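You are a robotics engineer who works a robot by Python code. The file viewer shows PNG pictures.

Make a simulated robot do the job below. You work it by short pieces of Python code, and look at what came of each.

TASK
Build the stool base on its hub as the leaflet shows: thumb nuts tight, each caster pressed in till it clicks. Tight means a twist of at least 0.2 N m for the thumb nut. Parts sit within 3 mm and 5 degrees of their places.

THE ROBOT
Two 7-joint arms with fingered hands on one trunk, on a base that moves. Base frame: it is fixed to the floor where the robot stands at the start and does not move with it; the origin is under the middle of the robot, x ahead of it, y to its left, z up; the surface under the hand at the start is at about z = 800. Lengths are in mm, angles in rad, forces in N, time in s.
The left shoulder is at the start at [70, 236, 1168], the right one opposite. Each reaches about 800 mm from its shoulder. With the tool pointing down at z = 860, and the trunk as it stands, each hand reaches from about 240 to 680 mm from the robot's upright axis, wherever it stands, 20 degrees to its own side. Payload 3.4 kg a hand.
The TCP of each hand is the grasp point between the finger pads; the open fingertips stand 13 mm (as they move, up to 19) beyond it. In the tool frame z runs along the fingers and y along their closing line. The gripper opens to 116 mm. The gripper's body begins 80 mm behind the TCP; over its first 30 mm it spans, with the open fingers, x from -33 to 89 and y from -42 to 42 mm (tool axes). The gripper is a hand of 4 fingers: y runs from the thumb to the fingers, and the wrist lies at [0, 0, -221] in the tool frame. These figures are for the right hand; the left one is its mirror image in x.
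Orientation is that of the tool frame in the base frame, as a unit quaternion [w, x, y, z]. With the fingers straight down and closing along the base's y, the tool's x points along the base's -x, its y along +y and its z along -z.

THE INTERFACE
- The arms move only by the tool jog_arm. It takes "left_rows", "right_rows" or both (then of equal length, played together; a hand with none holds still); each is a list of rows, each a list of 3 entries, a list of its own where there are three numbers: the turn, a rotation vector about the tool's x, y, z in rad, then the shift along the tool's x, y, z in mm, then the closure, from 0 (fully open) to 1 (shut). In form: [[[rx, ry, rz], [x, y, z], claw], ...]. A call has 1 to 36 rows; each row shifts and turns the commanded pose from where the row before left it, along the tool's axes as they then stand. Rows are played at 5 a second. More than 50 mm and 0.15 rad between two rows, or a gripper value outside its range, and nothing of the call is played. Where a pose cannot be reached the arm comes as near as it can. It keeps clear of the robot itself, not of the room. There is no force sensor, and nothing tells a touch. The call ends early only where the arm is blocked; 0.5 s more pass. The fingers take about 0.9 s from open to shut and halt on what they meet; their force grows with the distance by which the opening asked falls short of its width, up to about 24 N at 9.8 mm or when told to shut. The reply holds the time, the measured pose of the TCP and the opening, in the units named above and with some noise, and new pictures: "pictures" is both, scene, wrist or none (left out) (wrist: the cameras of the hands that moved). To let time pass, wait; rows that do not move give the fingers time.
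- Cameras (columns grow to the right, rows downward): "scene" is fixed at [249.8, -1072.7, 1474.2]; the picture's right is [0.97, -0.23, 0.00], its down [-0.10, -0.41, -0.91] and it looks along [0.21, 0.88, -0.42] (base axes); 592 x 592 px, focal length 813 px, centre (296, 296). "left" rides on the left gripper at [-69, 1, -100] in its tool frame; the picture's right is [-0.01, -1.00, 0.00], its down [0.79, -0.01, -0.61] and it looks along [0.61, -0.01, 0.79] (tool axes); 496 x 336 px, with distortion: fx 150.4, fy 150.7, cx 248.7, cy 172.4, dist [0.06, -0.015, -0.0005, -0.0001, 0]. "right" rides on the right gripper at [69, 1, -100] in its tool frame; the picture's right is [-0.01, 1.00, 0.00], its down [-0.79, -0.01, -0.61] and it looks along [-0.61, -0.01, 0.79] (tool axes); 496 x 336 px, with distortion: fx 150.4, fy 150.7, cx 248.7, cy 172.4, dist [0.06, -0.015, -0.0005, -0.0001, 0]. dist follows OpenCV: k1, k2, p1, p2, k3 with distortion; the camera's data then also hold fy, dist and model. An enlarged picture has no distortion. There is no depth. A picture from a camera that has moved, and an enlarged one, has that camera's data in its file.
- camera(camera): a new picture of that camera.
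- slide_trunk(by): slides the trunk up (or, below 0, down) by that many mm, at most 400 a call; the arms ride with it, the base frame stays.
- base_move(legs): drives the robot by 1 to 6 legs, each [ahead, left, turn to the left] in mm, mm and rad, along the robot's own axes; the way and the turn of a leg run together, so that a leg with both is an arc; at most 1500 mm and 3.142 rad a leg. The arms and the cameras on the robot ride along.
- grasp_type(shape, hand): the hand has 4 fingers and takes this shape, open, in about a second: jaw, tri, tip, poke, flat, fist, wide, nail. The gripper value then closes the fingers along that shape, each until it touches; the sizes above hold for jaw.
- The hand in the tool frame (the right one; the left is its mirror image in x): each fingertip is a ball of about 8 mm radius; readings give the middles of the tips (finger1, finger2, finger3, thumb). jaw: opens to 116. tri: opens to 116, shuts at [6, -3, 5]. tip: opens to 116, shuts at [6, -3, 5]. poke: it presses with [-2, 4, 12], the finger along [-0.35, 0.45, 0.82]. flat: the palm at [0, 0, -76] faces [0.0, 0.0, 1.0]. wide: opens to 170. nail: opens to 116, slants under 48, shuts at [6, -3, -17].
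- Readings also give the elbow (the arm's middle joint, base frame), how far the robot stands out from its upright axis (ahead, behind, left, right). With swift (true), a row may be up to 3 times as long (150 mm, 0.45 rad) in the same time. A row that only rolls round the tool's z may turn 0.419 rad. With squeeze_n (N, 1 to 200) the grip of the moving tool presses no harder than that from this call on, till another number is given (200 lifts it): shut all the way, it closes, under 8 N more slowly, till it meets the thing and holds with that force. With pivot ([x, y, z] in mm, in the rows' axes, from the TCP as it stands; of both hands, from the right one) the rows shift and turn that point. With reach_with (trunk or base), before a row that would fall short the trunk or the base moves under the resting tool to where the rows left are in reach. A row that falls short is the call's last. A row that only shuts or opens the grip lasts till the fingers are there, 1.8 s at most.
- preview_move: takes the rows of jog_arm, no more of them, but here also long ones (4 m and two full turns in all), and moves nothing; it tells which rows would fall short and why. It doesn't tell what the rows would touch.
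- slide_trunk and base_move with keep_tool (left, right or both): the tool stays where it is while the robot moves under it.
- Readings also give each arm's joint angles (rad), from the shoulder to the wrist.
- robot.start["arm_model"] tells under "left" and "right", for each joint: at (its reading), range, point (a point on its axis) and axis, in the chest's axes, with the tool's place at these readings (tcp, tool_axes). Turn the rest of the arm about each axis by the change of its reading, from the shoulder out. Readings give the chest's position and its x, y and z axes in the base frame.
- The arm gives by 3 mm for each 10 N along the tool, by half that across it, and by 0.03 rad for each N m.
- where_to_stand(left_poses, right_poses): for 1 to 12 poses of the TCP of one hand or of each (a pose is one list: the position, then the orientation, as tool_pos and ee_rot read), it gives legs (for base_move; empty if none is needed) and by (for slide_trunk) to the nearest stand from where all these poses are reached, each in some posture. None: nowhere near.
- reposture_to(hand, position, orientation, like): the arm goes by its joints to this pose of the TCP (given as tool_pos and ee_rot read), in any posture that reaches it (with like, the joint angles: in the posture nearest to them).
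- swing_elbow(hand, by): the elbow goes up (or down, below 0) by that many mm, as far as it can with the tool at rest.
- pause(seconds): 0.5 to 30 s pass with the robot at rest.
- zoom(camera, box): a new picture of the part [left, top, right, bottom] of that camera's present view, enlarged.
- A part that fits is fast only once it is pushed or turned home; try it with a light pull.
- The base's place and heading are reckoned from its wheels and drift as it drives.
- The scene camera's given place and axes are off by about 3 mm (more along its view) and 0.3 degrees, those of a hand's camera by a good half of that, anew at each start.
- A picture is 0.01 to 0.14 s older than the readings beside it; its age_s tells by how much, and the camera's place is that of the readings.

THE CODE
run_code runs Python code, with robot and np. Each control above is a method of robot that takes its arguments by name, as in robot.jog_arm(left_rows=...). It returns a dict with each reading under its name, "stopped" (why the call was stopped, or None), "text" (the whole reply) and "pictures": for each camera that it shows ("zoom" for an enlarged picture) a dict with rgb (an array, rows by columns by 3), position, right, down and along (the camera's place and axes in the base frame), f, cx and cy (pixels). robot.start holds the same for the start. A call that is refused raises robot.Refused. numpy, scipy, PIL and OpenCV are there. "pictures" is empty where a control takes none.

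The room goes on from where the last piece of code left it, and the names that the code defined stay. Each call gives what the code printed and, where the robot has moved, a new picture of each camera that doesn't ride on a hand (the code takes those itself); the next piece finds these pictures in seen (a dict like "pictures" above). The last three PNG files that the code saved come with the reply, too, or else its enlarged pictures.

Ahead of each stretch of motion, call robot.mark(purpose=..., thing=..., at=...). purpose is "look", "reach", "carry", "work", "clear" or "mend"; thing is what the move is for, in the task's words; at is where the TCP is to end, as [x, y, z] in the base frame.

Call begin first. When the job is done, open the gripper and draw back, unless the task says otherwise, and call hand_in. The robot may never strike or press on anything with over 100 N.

Request:
begin()

```text
The code runs in /workdir/runs/start0.
t: 0.0
left_tool_pos: [323.2, 347.7, 1056.9]
left_ee_rot: [0.0, 0.0, 1.0, -0.001]
left_grip_width: 116.1
left_shape: jaw
left_fingertips: [[-19.5, 66.1, 5.6], [19.4, 65.7, 5.4], [19.5, -65.6, 4.6], [-19.0, -65.9, 5.2]]
left_joint angles: [0.414, 2.042, -0.176, 2.274, -1.07, 1.494, -1.026]
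left_elbow: [47.8, 484.4, 1289.5]
right_tool_pos: [410.4, 27.1, 1081.0]
right_ee_rot: [-0.001, 0.0, 1.0, -0.001]
right_grip_width: 115.8
right_shape: jaw
right_fingertips: [[18.8, 65.8, 4.7], [-19.4, 66.7, 5.3], [-18.7, -65.9, 4.5], [18.8, -66.4, 6.1]]
right_joint angles: [1.82, 0.202, -1.431, 1.576, 1.82, -1.756, -0.157]
right_elbow: [334.3, -263.3, 1237.9]
trunk travel left (down, up): [-675.0, 265.0]
robot x, y, heading: [0.8, -0.1, 0.001]
stands out: [451.0, 263.0, 560.0, 321.0]
chest position: [3.3, 2.1, 1167.1]
chest axes: [[1.0, 0.0, -0.0021], [0.0, 1.0, -0.0014], [0.0021, 0.0014, 1.0]]
at 0 s; pictures: scene
```

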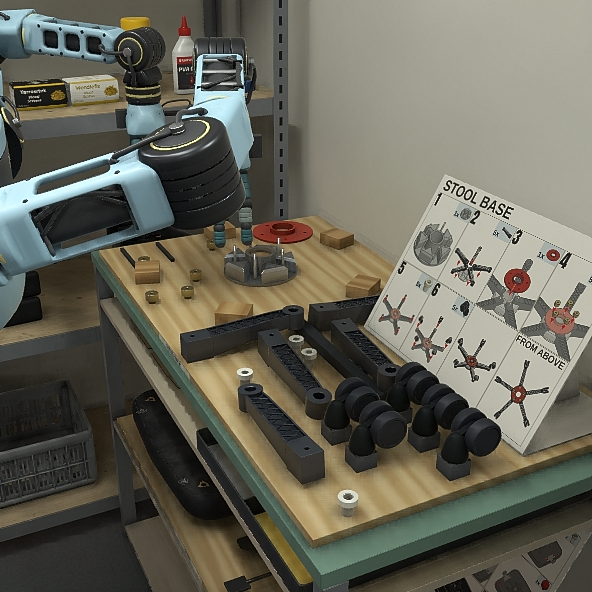

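```python
import numpy as np
from PIL import Image
print(robot.start.keys())
def save(p,name):
    Image.fromarray(np.asarray(p['rgb']).astype(np.uint8)).save(name)
r=robot.zoom(camera='scene',box=[370,165,592,465])
print(r['text'])
save(r['pictures']['zoom'],'z1.png')
print({k:v for k,v in r['pictures']['zoom'].items() if k!='rgb'}, r['pictures']['zoom']['rgb'].shape)
r=robot.zoom(camera='scene',box=[110,180,390,370])
save(r['pictures']['zoom'],'z2.png')
r=robot.zoom(camera='scene',box=[170,280,520,540])
save(r['pictures']['zoom'],'z3.png')
```

```text
dict_keys(['stopped', 'text', 't', 'left_tool_pos', 'left_ee_rot', 'left_grip_width', 'left_shape', 'left_fingertips', 'left_joint angles', 'left_elbow', 'right_tool_pos', 'right_ee_rot', 'right_grip_width', 'right_shape', 'right_fingertips', 'right_joint angles', 'right_elbow', 'trunk travel left (down, up)', 'robot x, y, heading', 'stands out', 'chest position', 'chest axes', 'pictures', 'arm_model'])
1.97 times; it has an f, cx and cy of its own
{'position': array([  249.8, -1072.7,  1474.2]), 'right': array([ 0.9729, -0.2313,  0.    ]), 'down': array([-0.0981, -0.4124, -0.9057]), 'along': array([ 0.2095,  0.8811, -0.4239]), 'f': 1604.8, 'cx': 7.9, 'cy': 258.5, 'age_s': 0.108} (592, 592, 3)
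at 0 s; pictures: z1.png, z2.png, z3.png
```

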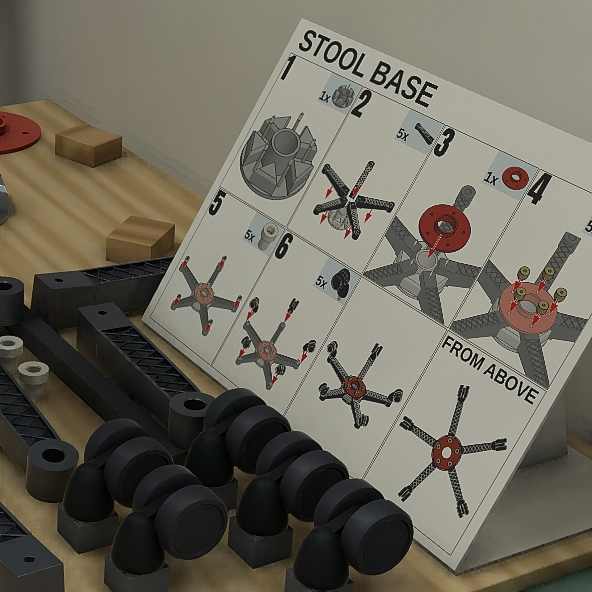

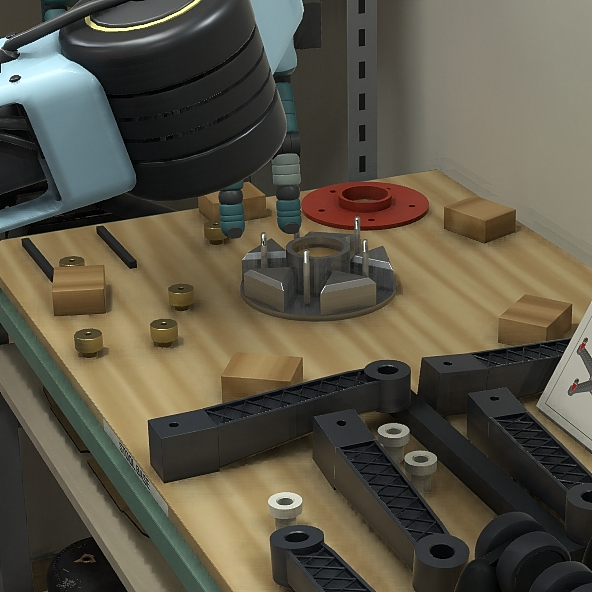

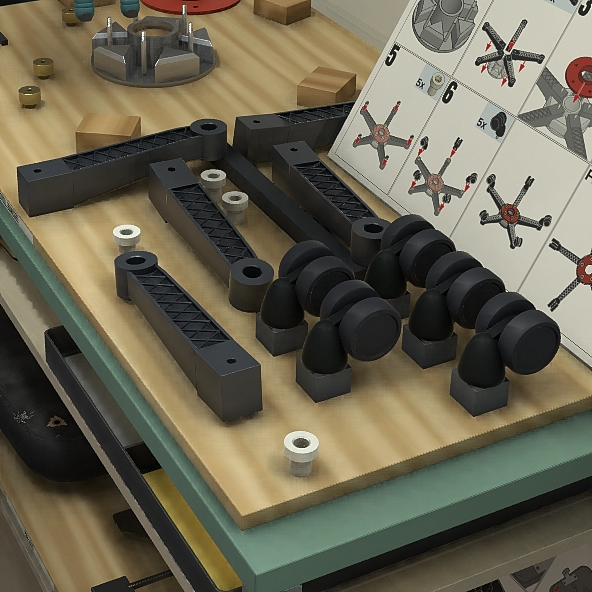

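```python
r=robot.zoom(camera='scene',box=[400,190,510,300]); save(r['pictures']['zoom'],'z1.png')
r=robot.zoom(camera='scene',box=[472,215,592,375]); save(r['pictures']['zoom'],'z2.png')
r=robot.zoom(camera='scene',box=[370,260,510,400]); save(r['pictures']['zoom'],'z3.png')
```

```text
at 0 s; pictures: z1.png, z2.png, z3.png
```

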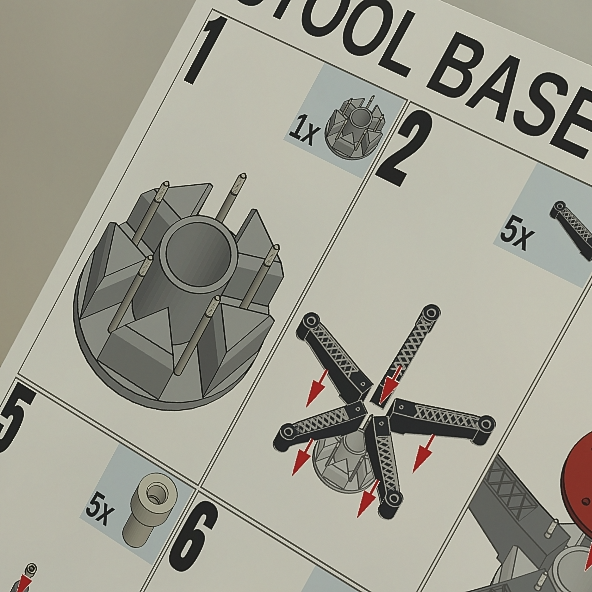

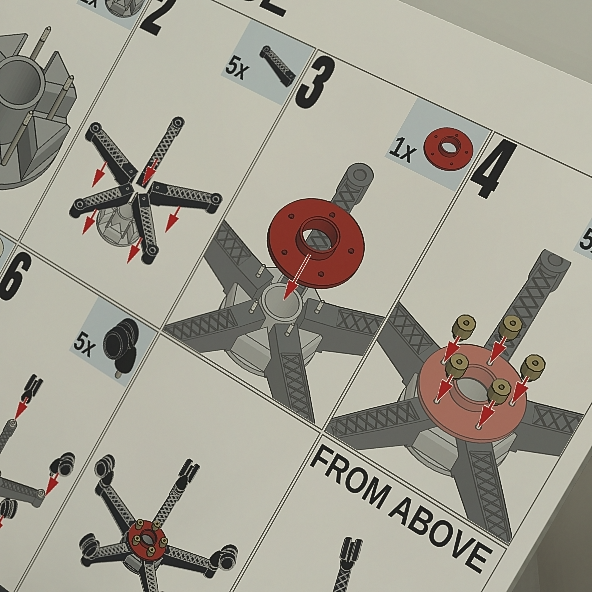

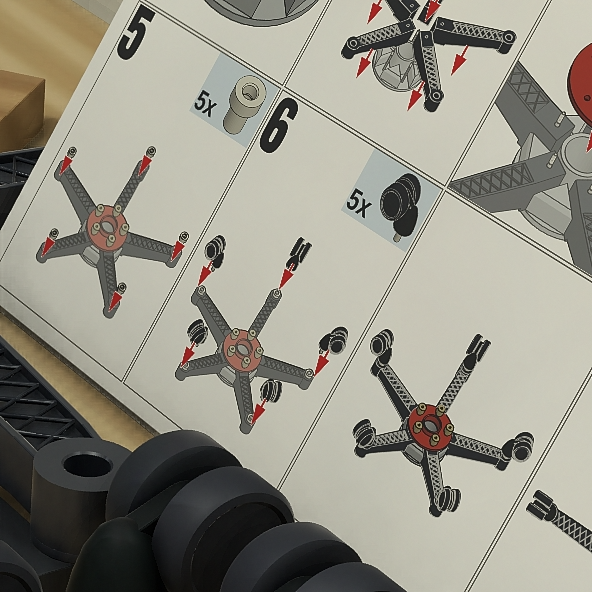

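```python
def up(p,name,s=2):
    im=Image.fromarray(np.asarray(p['rgb']).astype(np.uint8))
    im.resize((im.width*s,im.height*s),Image.LANCZOS).save(name)
L0=robot.camera(camera='left')['pictures']['left']; up(L0,'l.png')
R0=robot.camera(camera='right')['pictures']['right']; up(R0,'r.png')
print({k:v for k,v in L0.items() if k!='rgb'})
print({k:v for k,v in R0.items() if k!='rgb'})
print(robot.start['arm_model'])
S0=robot.start['pictures']['scene']
r=robot.zoom(camera='scene',box=[440,330,570,460]); save(r['pictures']['zoom'],'z3.png')
```

```text
{'position': array([ 392. ,  348.4, 1157.8]), 'right': array([ 0.0086, -1.    ,  0.0018]), 'down': array([-0.794 , -0.0057,  0.6079]), 'along': array([-0.6079, -0.0066, -0.794 ]), 'f': 150.4, 'cx': 248.7, 'cy': 172.4, 'fy': 150.7, 'dist': array([ 0.06  , -0.015 , -0.0005, -0.0001,  0.    ]), 'model': 'radial', 'age_s': 0.09}
{'position': array([ 342. ,   26.8, 1179.4]), 'right': array([ 0.0092,  1.    , -0.0016]), 'down': array([ 0.7955, -0.0064,  0.6059]), 'along': array([ 0.6059, -0.0068, -0.7956]), 'f': 150.4, 'cx': 248.7, 'cy': 172.4, 'fy': 150.7, 'dist': array([ 0.06  , -0.015 , -0.0005, -0.0001,  0.    ]), 'model': 'radial', 'age_s': 0.099}
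{'left': {'at': [0.41294, 2.04169, -0.1761, 2.27399, -1.06954, 1.49348, -1.02678], 'range': [[-1.15192, 2.96706], [-0.40143, 2.56563], [-2.56563, 2.56563], [0.03491, 2.51327], [-2.86234, 2.86234], [-2.00713, 2.00713], [-3.00197, 3.00197]], 'point': [[67.5, 167.6, 0.5], [67.5, 234.5, 0.6], [52.5, 307.6, 34.7], [45.1, 480.4, 121.7], [141.9, 451.2, 128.2], [318.1, 344.8, 112.7], [318.2, 344.9, 57.7]], 'axis': [[0.0, -1.0, -0.0014], [0.9151, -0.0005, 0.4033], [0.1829, -0.8906, -0.4163], [0.1936, 0.4478, -0.8729], [-0.8535, 0.5156, 0.0753], [0.5173, 0.8558, 0.0033], [-0.0034, -0.0018, 1.0]], 'slides': [False, False, False, False, False, False, False], 'tcp': [318.8, 345.2, -108.7], 'tool_axes': [[-1.0, -0.0003, -0.0034], [-0.0003, 1.0, 0.0018], [0.0034, 0.0018, -1.0]]}, 'right': {'at': [1.82108, 0.20281, -1.43047, 1.57533, 1.82003, -1.75493, -0.15743], 'range': [[-1.15192, 2.96706], [-0.40143, 2.56563], [-2.56563, 2.56563], [0.03491, 2.51327], [-2.86234, 2.86234], [-2.00713, 2.00713], [-3.00197, 3.00197]], 'point': [[67.5, -170.8, 0.0], [67.5, -237.7, -0.1], [145.4, -254.2, 20.0], [331.5, -265.1, 72.1], [373.6, -176.4, 97.1], [405.4, 23.9, 135.4], [405.6, 24.0, 80.4]], 'axis': [[0.0, -1.0, -0.0014], [0.2497, 0.0013, -0.9683], [0.9485, -0.2017, 0.2443], [-0.2745, -0.1382, 0.9516], [0.1538, 0.9706, 0.1853], [0.9876, -0.1571, 0.0029], [0.0032, 0.0017, -1.0]], 'slides': [False, False, False, False, False, False, False], 'tcp': [406.1, 24.2, -86.1], 'tool_axes': [[-1.0, 0.0002, -0.0032], [0.0002, 1.0, 0.0017], [0.0032, 0.0017, -1.0]]}}
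at 0 s; pictures: l.png, r.png, z3.png
```

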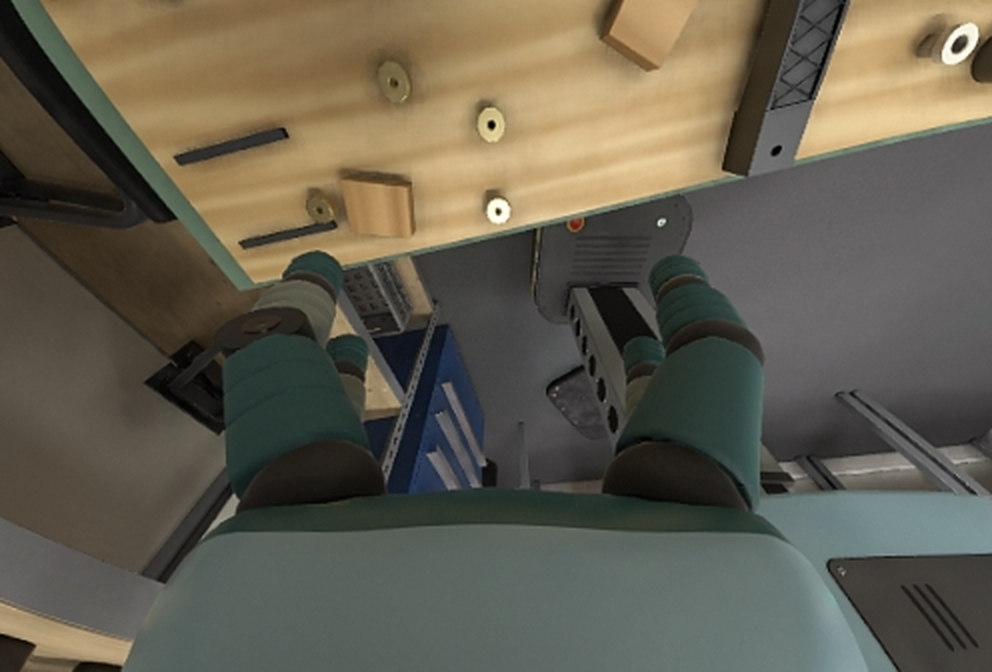

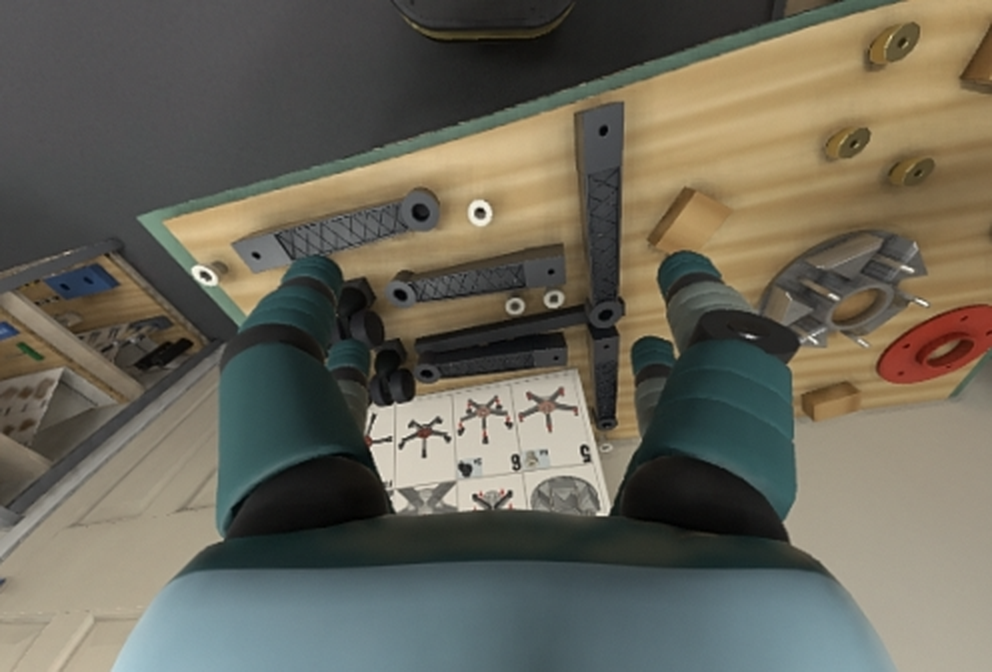

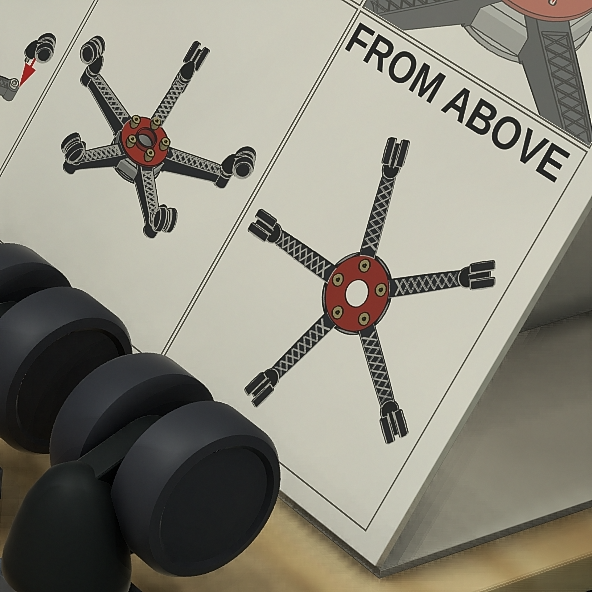

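```python
import cv2, pickle
from scipy.spatial.transform import Rotation as Rot
from scipy.optimize import least_squares
from PIL import ImageDraw
def camR(p): return np.array([p['right'],p['down'],p['along']],float)  # rows
def orthoR(p):
    M=camR(p); u,s,vt=np.linalg.svd(M); return u@vt
def ray(p,uv):
    uv=np.asarray(uv,float).reshape(-1,2)
    fx=p['f']; fy=p.get('fy',fx)
    if p.get('dist') is not None and np.any(np.asarray(p.get('dist'))!=0):
        K=np.array([[fx,0,p['cx']],[0,fy,p['cy']],[0,0,1.]])
        n=cv2.undistortPointsIter(uv.reshape(-1,1,2),K,np.asarray(p['dist'],float),None,None,(3,100,1e-9)).reshape(-1,2)
    else:
        n=np.c_[(uv[:,0]-p['cx'])/fx,(uv[:,1]-p['cy'])/fy]
    d=np.c_[n,np.ones(len(n))]@orthoR(p)
    return d/np.linalg.norm(d,axis=1,keepdims=True)
def proj(p,X):
    X=np.asarray(X,float).reshape(-1,3)
    c=(X-np.asarray(p['position']))@orthoR(p).T
    x=c[:,0]/c[:,2]; y=c[:,1]/c[:,2]
    fx=p['f']; fy=p.get('fy',fx)
    if p.get('dist') is not None:
        k1,k2,p1,p2,k3=p['dist']; r2=x*x+y*y
        f=1+k1*r2+k2*r2**2+k3*r2**3
        x,y=x*f+2*p1*x*y+p2*(r2+2*x*x), y*f+p1*(r2+2*y*y)+2*p2*x*y
    return np.c_[fx*x+p['cx'],fy*y+p['cy']]
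def hit(p,uv,z):
    d=ray(p,uv); o=np.asarray(p['position'],float)
    t=(z-o[2])/d[:,2]
    X=o+d*t[:,None]
    return X[0] if len(X)==1 else X
def tri(obs):
    A=np.zeros((3,3)); b=np.zeros(3); L=[]
    for p,uv in obs:
        d=ray(p,uv)[0]; o=np.asarray(p['position'],float)
        M=np.eye(3)-np.outer(d,d); A+=M; b+=M@o; L.append((M,o))
    X=np.linalg.solve(A,b)
    return X,[round(float(np.linalg.norm(M@(X-o))),2) for M,o in L]
def zoom(cam,box,name=None):
    p=robot.zoom(camera=cam,box=[int(round(b)) for b in box])['pictures']['zoom']
    if name: save(p,name)
    return p
np.set_printoptions(precision=2,suppress=True,linewidth=160)
ZR1=zoom('right',[370,90,496,216],'z1.png')
ZS1=zoom('scene',[215,210,315,310],'z2.png')
ZR2=zoom('right',[220,35,380,195],'z3.png')
for p in (ZR1,ZS1,ZR2): print({k:v for k,v in p.items() if k!='rgb'},p['rgb'].shape)
```

```text
{'position': array([ 342. ,   26.8, 1179.4]), 'right': array([ 0.01,  1.  , -0.  ]), 'down': array([ 0.8 , -0.01,  0.61]), 'along': array([ 0.61, -0.01, -0.8 ]), 'f': 410.8, 'cx': -217.1, 'cy': 215.4, 'age_s': 0.099} (331, 496, 3)
{'position': array([  249.8, -1072.7,  1474.2]), 'right': array([ 0.97, -0.23,  0.  ]), 'down': array([-0.1 , -0.41, -0.91]), 'along': array([ 0.21,  0.88, -0.42]), 'f': 4814.5, 'cx': 479.5, 'cy': 509.1, 'age_s': 0.108} (592, 592, 3)
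{'position': array([ 342. ,   26.8, 1179.4]), 'right': array([ 0.01,  1.  , -0.  ]), 'down': array([ 0.8 , -0.01,  0.61]), 'along': array([ 0.61, -0.01, -0.8 ]), 'f': 322.2, 'cx': 142.7, 'cy': 282.3, 'age_s': 0.099} (331, 496, 3)
at 0 s; pictures: z1.png, z2.png, z3.png
```

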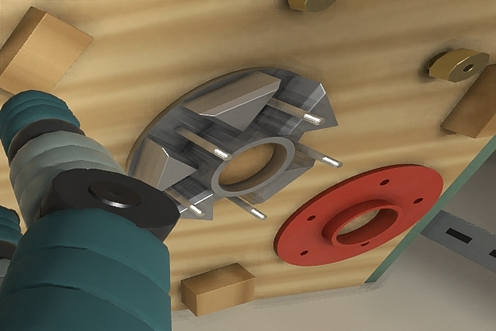

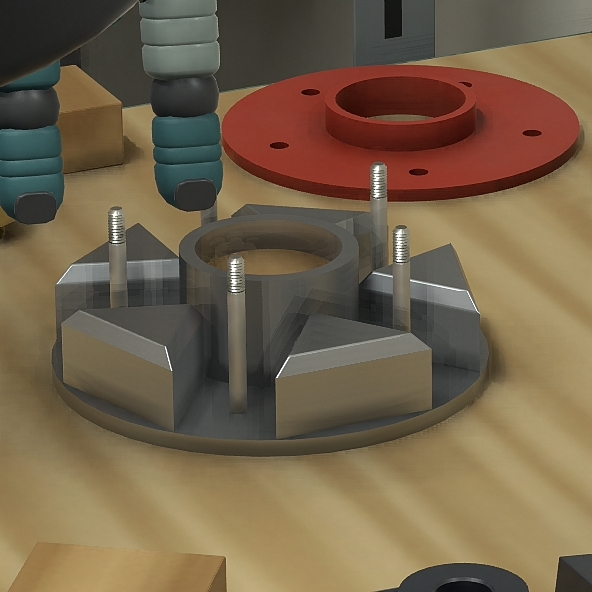

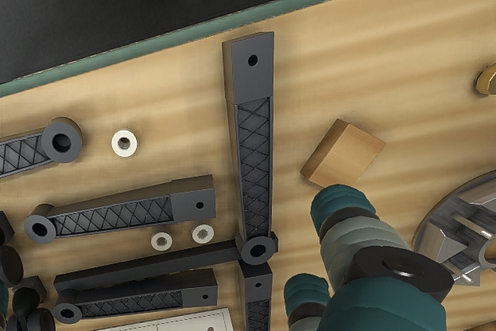

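```python
sS=[(237,259),(116,210),(378,165),(401,228)]
sR=[(228,157),(319,121),(338,164),(264,216),(201,213)]
for a in sS:
    for b in sR:
        X,e=tri([(ZS1,a),(ZR1,b)])
        if e[0]<4: print(a,b,X,e)
print('plate holes')
for a in [(279,146),(419,172),(531,133),(311,92),(465,84)]:
    for b in [(311,217),(384,183),(417,200),(365,244),(304,252)]:
        X,e=tri([(ZS1,a),(ZR1,b)])
        if e[0]<4: print(a,b,X,e)
def ortho(p,z,x0,x1,y0,y1,s=1.0):
    # picture: up = +x, left = +y
    xs=np.arange(x1,x0,-1/s); ys=np.arange(y1,y0,-1/s)
    Xg,Yg=np.meshgrid(xs,ys,indexing='ij')
    P=np.c_[Xg.ravel(),Yg.ravel(),np.full(Xg.size,z)]
    uv=proj(p,P).astype(np.float32)
    c=(P-np.asarray(p['position']))@orthoR(p).T
    bad=(c[:,2]<=0)|(np.hypot(c[:,0],c[:,1])>2.1*c[:,2]); uv[bad]=-10
    return cv2.remap(np.asarray(p['rgb']).astype(np.uint8),uv[:,0].reshape(Xg.shape),uv[:,1].reshape(Xg.shape),cv2.INTER_CUBIC)
def gridimg(im,x0,x1,y0,y1,s,step=50):
    im=Image.fromarray(im); d=ImageDraw.Draw(im,'RGBA')
    for x in np.arange(np.ceil(x0/step)*step,x1,step):
        v=(x1-x)*s; d.line([(0,v),(im.width,v)],fill=(0,255,255,70)); d.text((2,v),str(int(x)),fill=(255,255,0))
    for y in np.arange(np.ceil(y0/step)*step,y1,step):
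        u=(y1-y)*s; d.line([(u,0),(u,im.height)],fill=(0,255,255,70)); d.text((u,2),str(int(y)),fill=(255,255,0))
    return im
bx=(150,850,-500,650)
gridimg(ortho(S0,800,*bx,1.0),*bx,1.0).save('o1.png')
gridimg(ortho(R0,800,*bx,1.0),*bx,1.0).save('o2.png')
gridimg(ortho(L0,800,*bx,1.0),*bx,1.0).save('o3.png')
```

```text
(237, 259) (228, 157) [519.76 410.51 863.78] [1.64, 1.64]
(116, 210) (319, 121) [487.23 463.92 863.62] [1.3, 1.3]
(378, 165) (264, 216) [584.49 485.65 864.11] [1.67, 1.67]
(378, 165) (201, 213) [558.82 382.05 900.83] [3.54, 3.54]
(401, 228) (201, 213) [578.52 420.34 866.2 ] [1.88, 1.88]
plate holes
(279, 146) (384, 183) [584.81 667.55 805.16] [3.02, 3.02]
(419, 172) (311, 217) [630.61 623.98 806.07] [2.31, 2.31]
(419, 172) (417, 200) [ 715.1  1001.83  656.86] [2.3, 2.3]
(531, 133) (304, 252) [682.27 652.52 807.83] [2.86, 2.86]
(311, 92) (311, 217) [559.55 477.63 897.07] [2.33, 2.33]
(311, 92) (417, 200) [608.71 724.85 804.74] [2.33, 2.33]
(465, 84) (365, 244) [670.91 717.34 806.45] [3.08, 3.08]
(465, 84) (304, 252) [633.46 561.65 863.02] [1.12, 1.12]
at 0 s; pictures: o1.png, o2.png, o3.png
```

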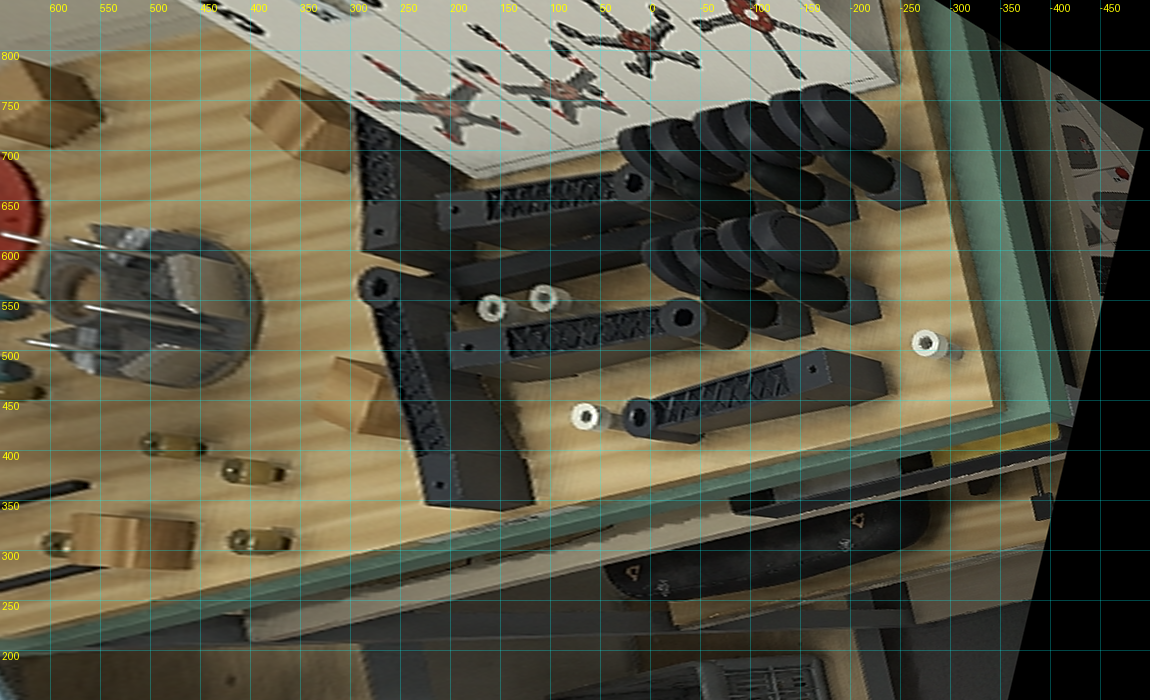

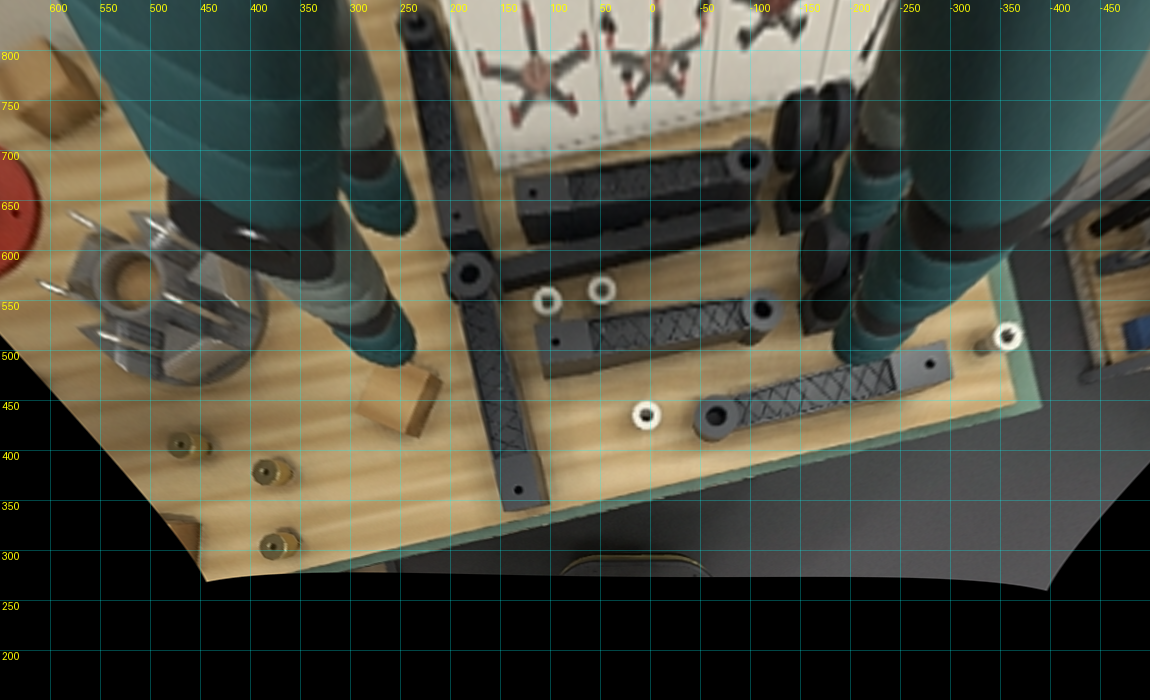

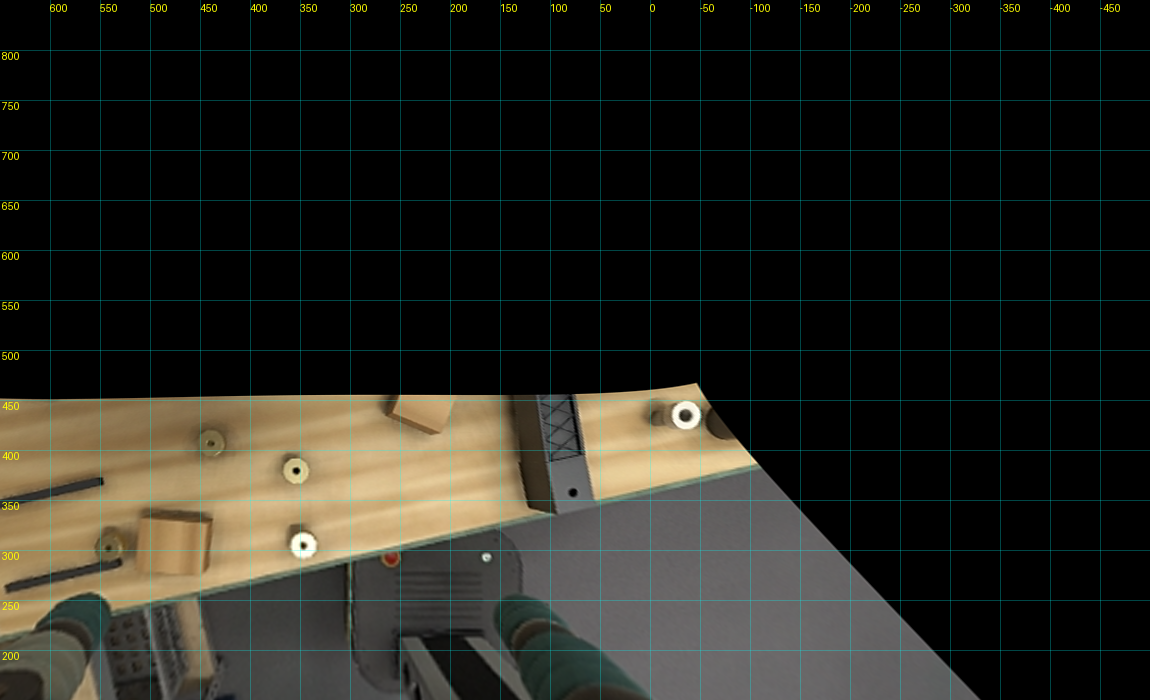

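```python
import time
ZS2=zoom('scene',[112,230,212,330],'z1.png')
ZS3=zoom('scene',[305,380,425,500],'z2.png')
ZS4=zoom('scene',[275,430,375,530],'z3.png')
```

```text
at 0 s; pictures: z1.png, z2.png, z3.png
```

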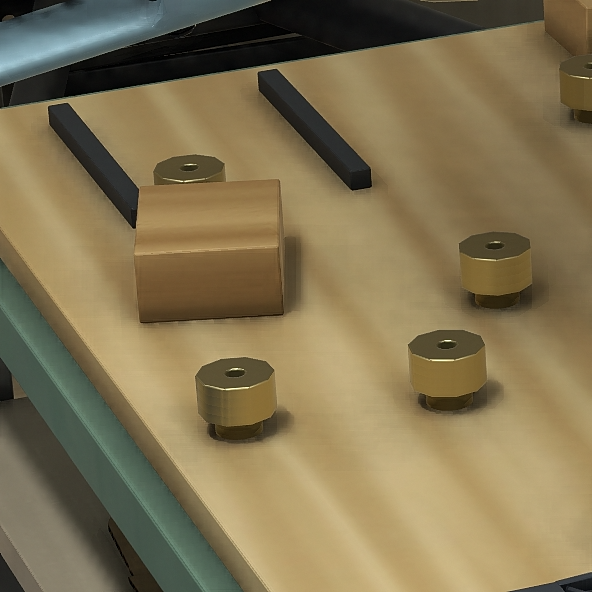

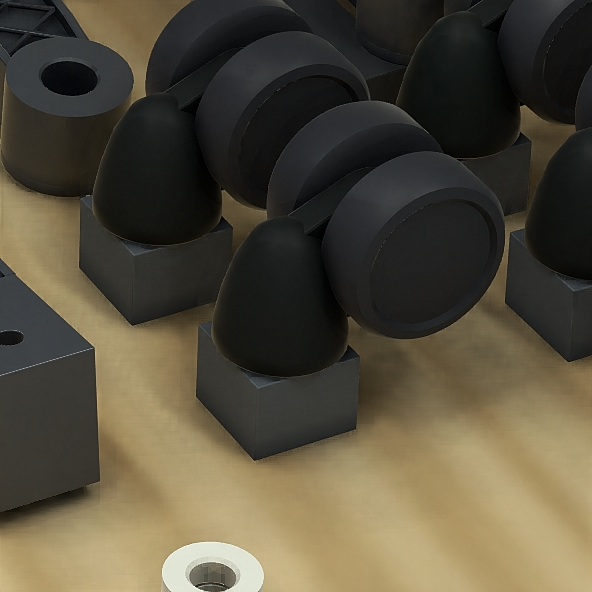

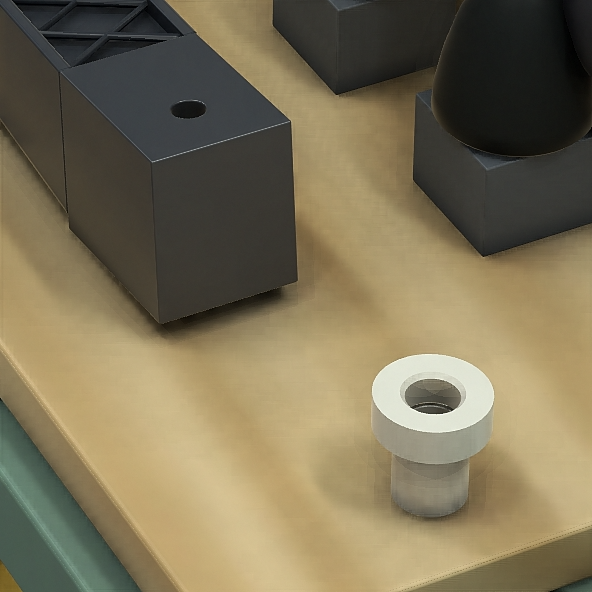

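```python
ZL1=zoom('left',[250,85,370,175],'z1.png')
ZR3=zoom('right',[265,150,345,240],'z2.png')
ZR4=zoom('right',[180,0,310,60],'z3.png')
def Q(yaw,tilt=None):
    # tool pointing down; yaw=0 -> tool x along -x base
    R=Rot.from_euler('z',yaw,degrees=True)*Rot.from_quat([0,1,0,0])
    return R
def wxyz(R):
    q=R.as_quat(); return [float(q[3]),float(q[0]),float(q[1]),float(q[2])]
for pos in ([745,585,900],[690,195,850],[840,230,850]):
    for h in ('left','right'):
        r=robot.where_to_stand(**{h+'_poses':[pos+wxyz(Q(0))]})
        print(pos,h,r['text'])
```

```text
[745, 585, 900] left legs: None
by: None
[745, 585, 900] right legs: None
by: None
[690, 195, 850] left legs: [[75.0, -75.0, 0.0], [0.0, 0.0, -0.524]]
by: 0.0
[690, 195, 850] right legs: [[0.0, 150.0, 0.0], [0.0, 0.0, 1.047]]
by: -100.0
[840, 230, 850] left legs: None
by: None
[840, 230, 850] right legs: None
by: None
at 0 s; pictures: scene, z1.png, z2.png, z3.png
```

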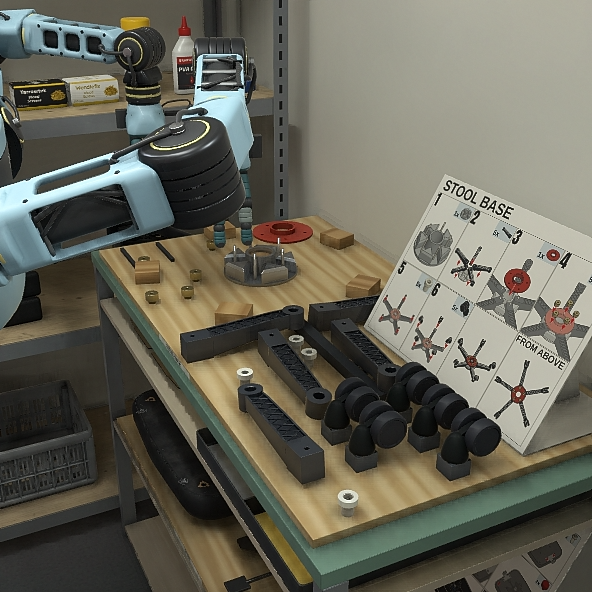

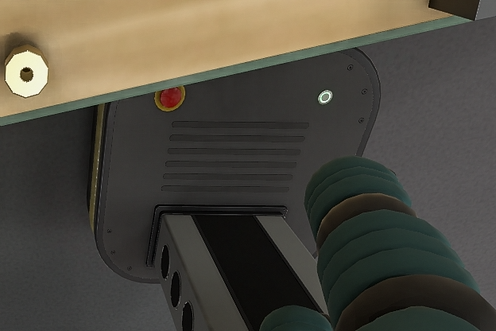

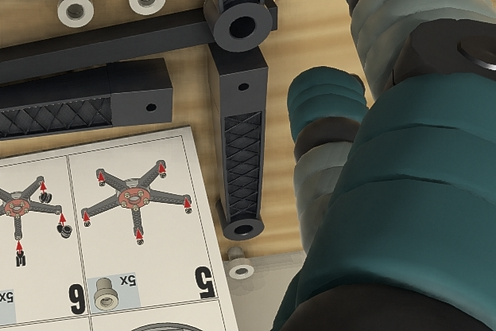

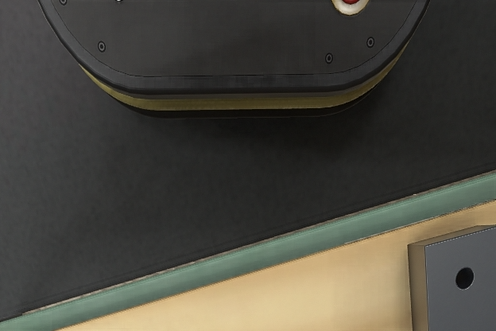

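```python
print('far sleeve',hit(ZR3,(241,268),835), 'leg5 boss',hit(ZR3,(242,229),834),'leg5 hole',hit(ZR3,(243,87),850))
print('estop',tri([(ZL1,(170,97)),(ZR4,(348,-5))]))
X,e=tri([(ZL1,(170,97)),(ZR4,(348,-5))]); zb=X[2]-10
for uv in [(100,105),(92,200),(100,255),(130,280),(378,80),(378,100),(365,140)]: print(uv,hit(ZL1,uv,zb))
for uv in [(40,0),(75,58),(140,90),(240,93),(330,90),(400,50),(428,0)]: print(uv,hit(ZR4,uv,zb))
print('table corners')
print(hit(S0,(313,542),800),hit(S0,(317,215),800),hit(S0,(98,252),800),hit(S0,(592,452),800))
print(hit(ZR3,(280,255),800), hit(ZR1,(365,284),800))
print(hit(S0,(320,578),782),hit(S0,(91,252),782))
ZS5=zoom('scene',[290,270,410,390],'z1.png')
ZS6=zoom('scene',[170,280,330,440],'z2.png')
ZS7=zoom('scene',[180,190,370,300],'z3.png')
```

```text
far sleeve [847.29 226.91 835.  ] leg5 boss [784.99 215.37 834.  ] leg5 hole [597.99 173.04 850.  ]
estop (array([140.4 , 118.  , 248.18]), [3.29, 3.29])
(100, 105) [121.08 225.2  238.18]
(92, 200) [-42.3  224.7  238.18]
(100, 255) [-154.4   200.52  238.18]
(130, 280) [-210.22  137.02  238.18]
(378, 80) [ 162.26 -202.52  238.18]
(378, 100) [ 132.32 -214.23  238.18]
(365, 140) [  68.34 -217.69  238.18]
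(40, 0) [ 142.   -207.84  238.18]
(75, 58) [ 185.05 -179.28  238.18]
(140, 90) [ 210.84 -110.89  238.18]
(240, 93) [214.32   1.95 238.18]
(330, 90) [212.86 103.61 238.18]
(400, 50) [182.33 178.48 238.18]
(428, 0) [145.92 203.29 238.18]
table corners
[ 443.18 -346.62  800.  ] [743.53 778.39 800.  ] [210.15 653.25 800.  ] [ 864.35 -262.9   800.  ]
[874.52 285.7  800.  ] [751.45 794.25 800.  ]
[ 441.34 -386.73  782.  ] [193.64 703.01 782.  ]
at 0 s; pictures: z1.png, z2.png, z3.png
```

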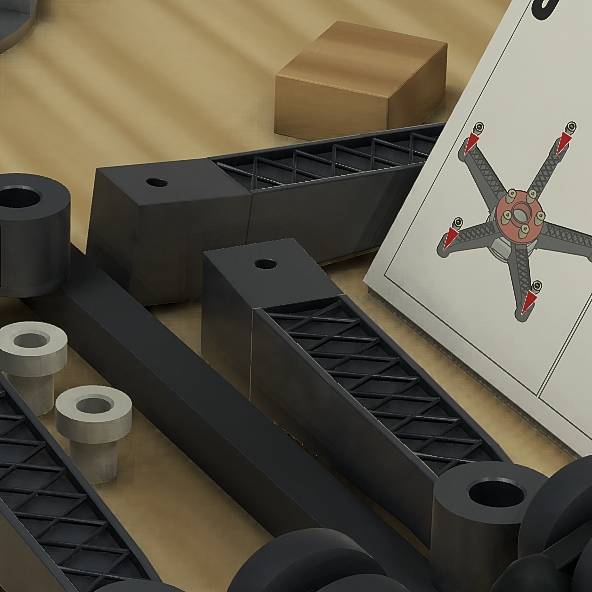

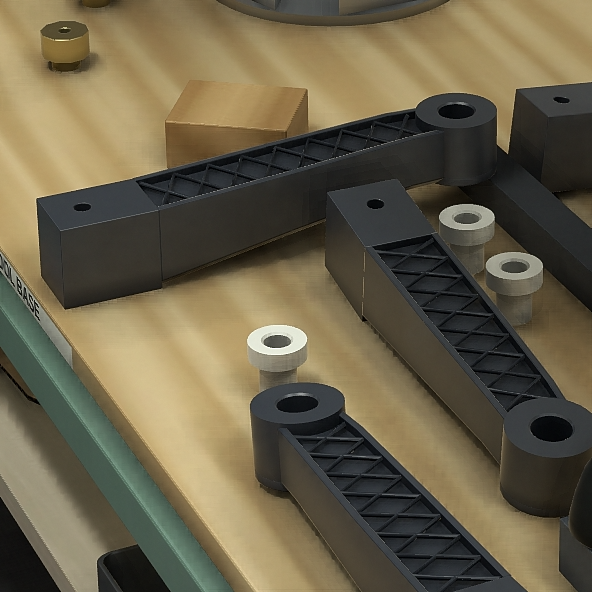

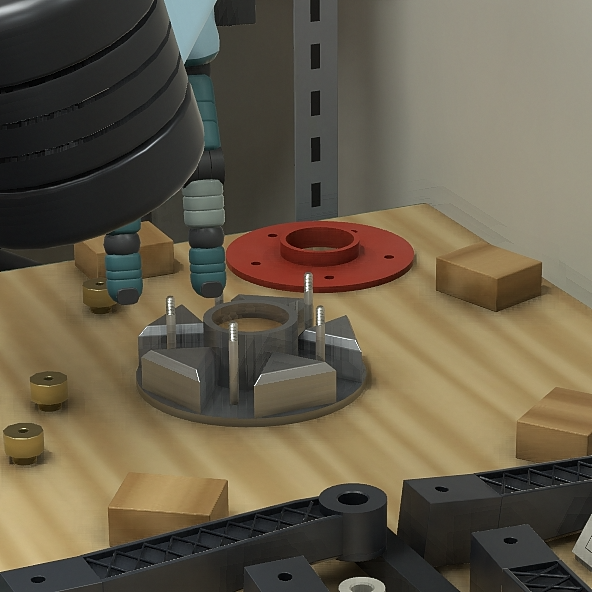

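```python
ZA=zoom('right',[270,45,345,110],'z1.png')   # leg1 root
ZB=zoom('right',[175,112,290,165],'z2.png')  # leg2
ZC=zoom('right',[105,88,250,145],'z3.png')   # leg3
ZD=zoom('right',[200,150,320,195])
print(ZA['f'],ZB['f'],ZC['f'])
def big(p,name,s=2,pts=None,lines=None,box=None,gain=1.0,gamma=1.0):
    a=np.asarray(p['rgb']).astype(float)/255
    a=np.clip(gain*a**gamma,0,1)
    im=Image.fromarray((a*255).astype(np.uint8))
    ox=oy=0
    if box is not None:
        im=im.crop(box); ox,oy=box[:2]
    im=im.resize((int(im.width*s),int(im.height*s)),Image.BICUBIC)
    d=ImageDraw.Draw(im)
    f=lambda uv:((uv[0]-ox+0.5)*s-0.5,(uv[1]-oy+0.5)*s-0.5)
    if pts is not None:
        for uv in proj(p,pts):
            x,y=f(uv); d.line([(x-4,y),(x+4,y)],fill=(255,0,255)); d.line([(x,y-4),(x,y+4)],fill=(255,0,255))
    if lines is not None:
        for Ln in lines:
            uv=proj(p,Ln)
            if np.all(np.abs(uv)<5000): d.line([f(a) for a in uv],fill=(0,255,0))
    if name: im.save(name)
    return im
big(ZA,'z1.png',gamma=0.7);big(ZB,'z2.png',gamma=0.7);big(ZC,'z3.png',gamma=0.7)
r=robot.preview_move(left_rows=[[[0,0,1.0],[100,0,0],0]])
print(r['text'],r.keys())
```

```text
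797.9 655.1 535.2
left hand would fall short: row 1 (row 1: joint 4 at its end (1 is at the shoulder); short by 21.0 mm and 0.192 rad; the last pose is in reach with the trunk moved by -50.0 mm; with reach_with the robot looks for a place from which the rows are in reach)
left fingertips at the last pose, as now bent (base frame): [[288.0, 367.0, 1053.0], [267.0, 399.0, 1053.0], [156.0, 327.0, 1053.0], [177.0, 295.0, 1053.0]] dict_keys(['stopped', 'text', 'left hand would fall short', 'left fingertips at the last pose, as now bent (base frame)', 'pictures'])
at 0 s; pictures: scene, z1.png, z2.png, z3.png
```

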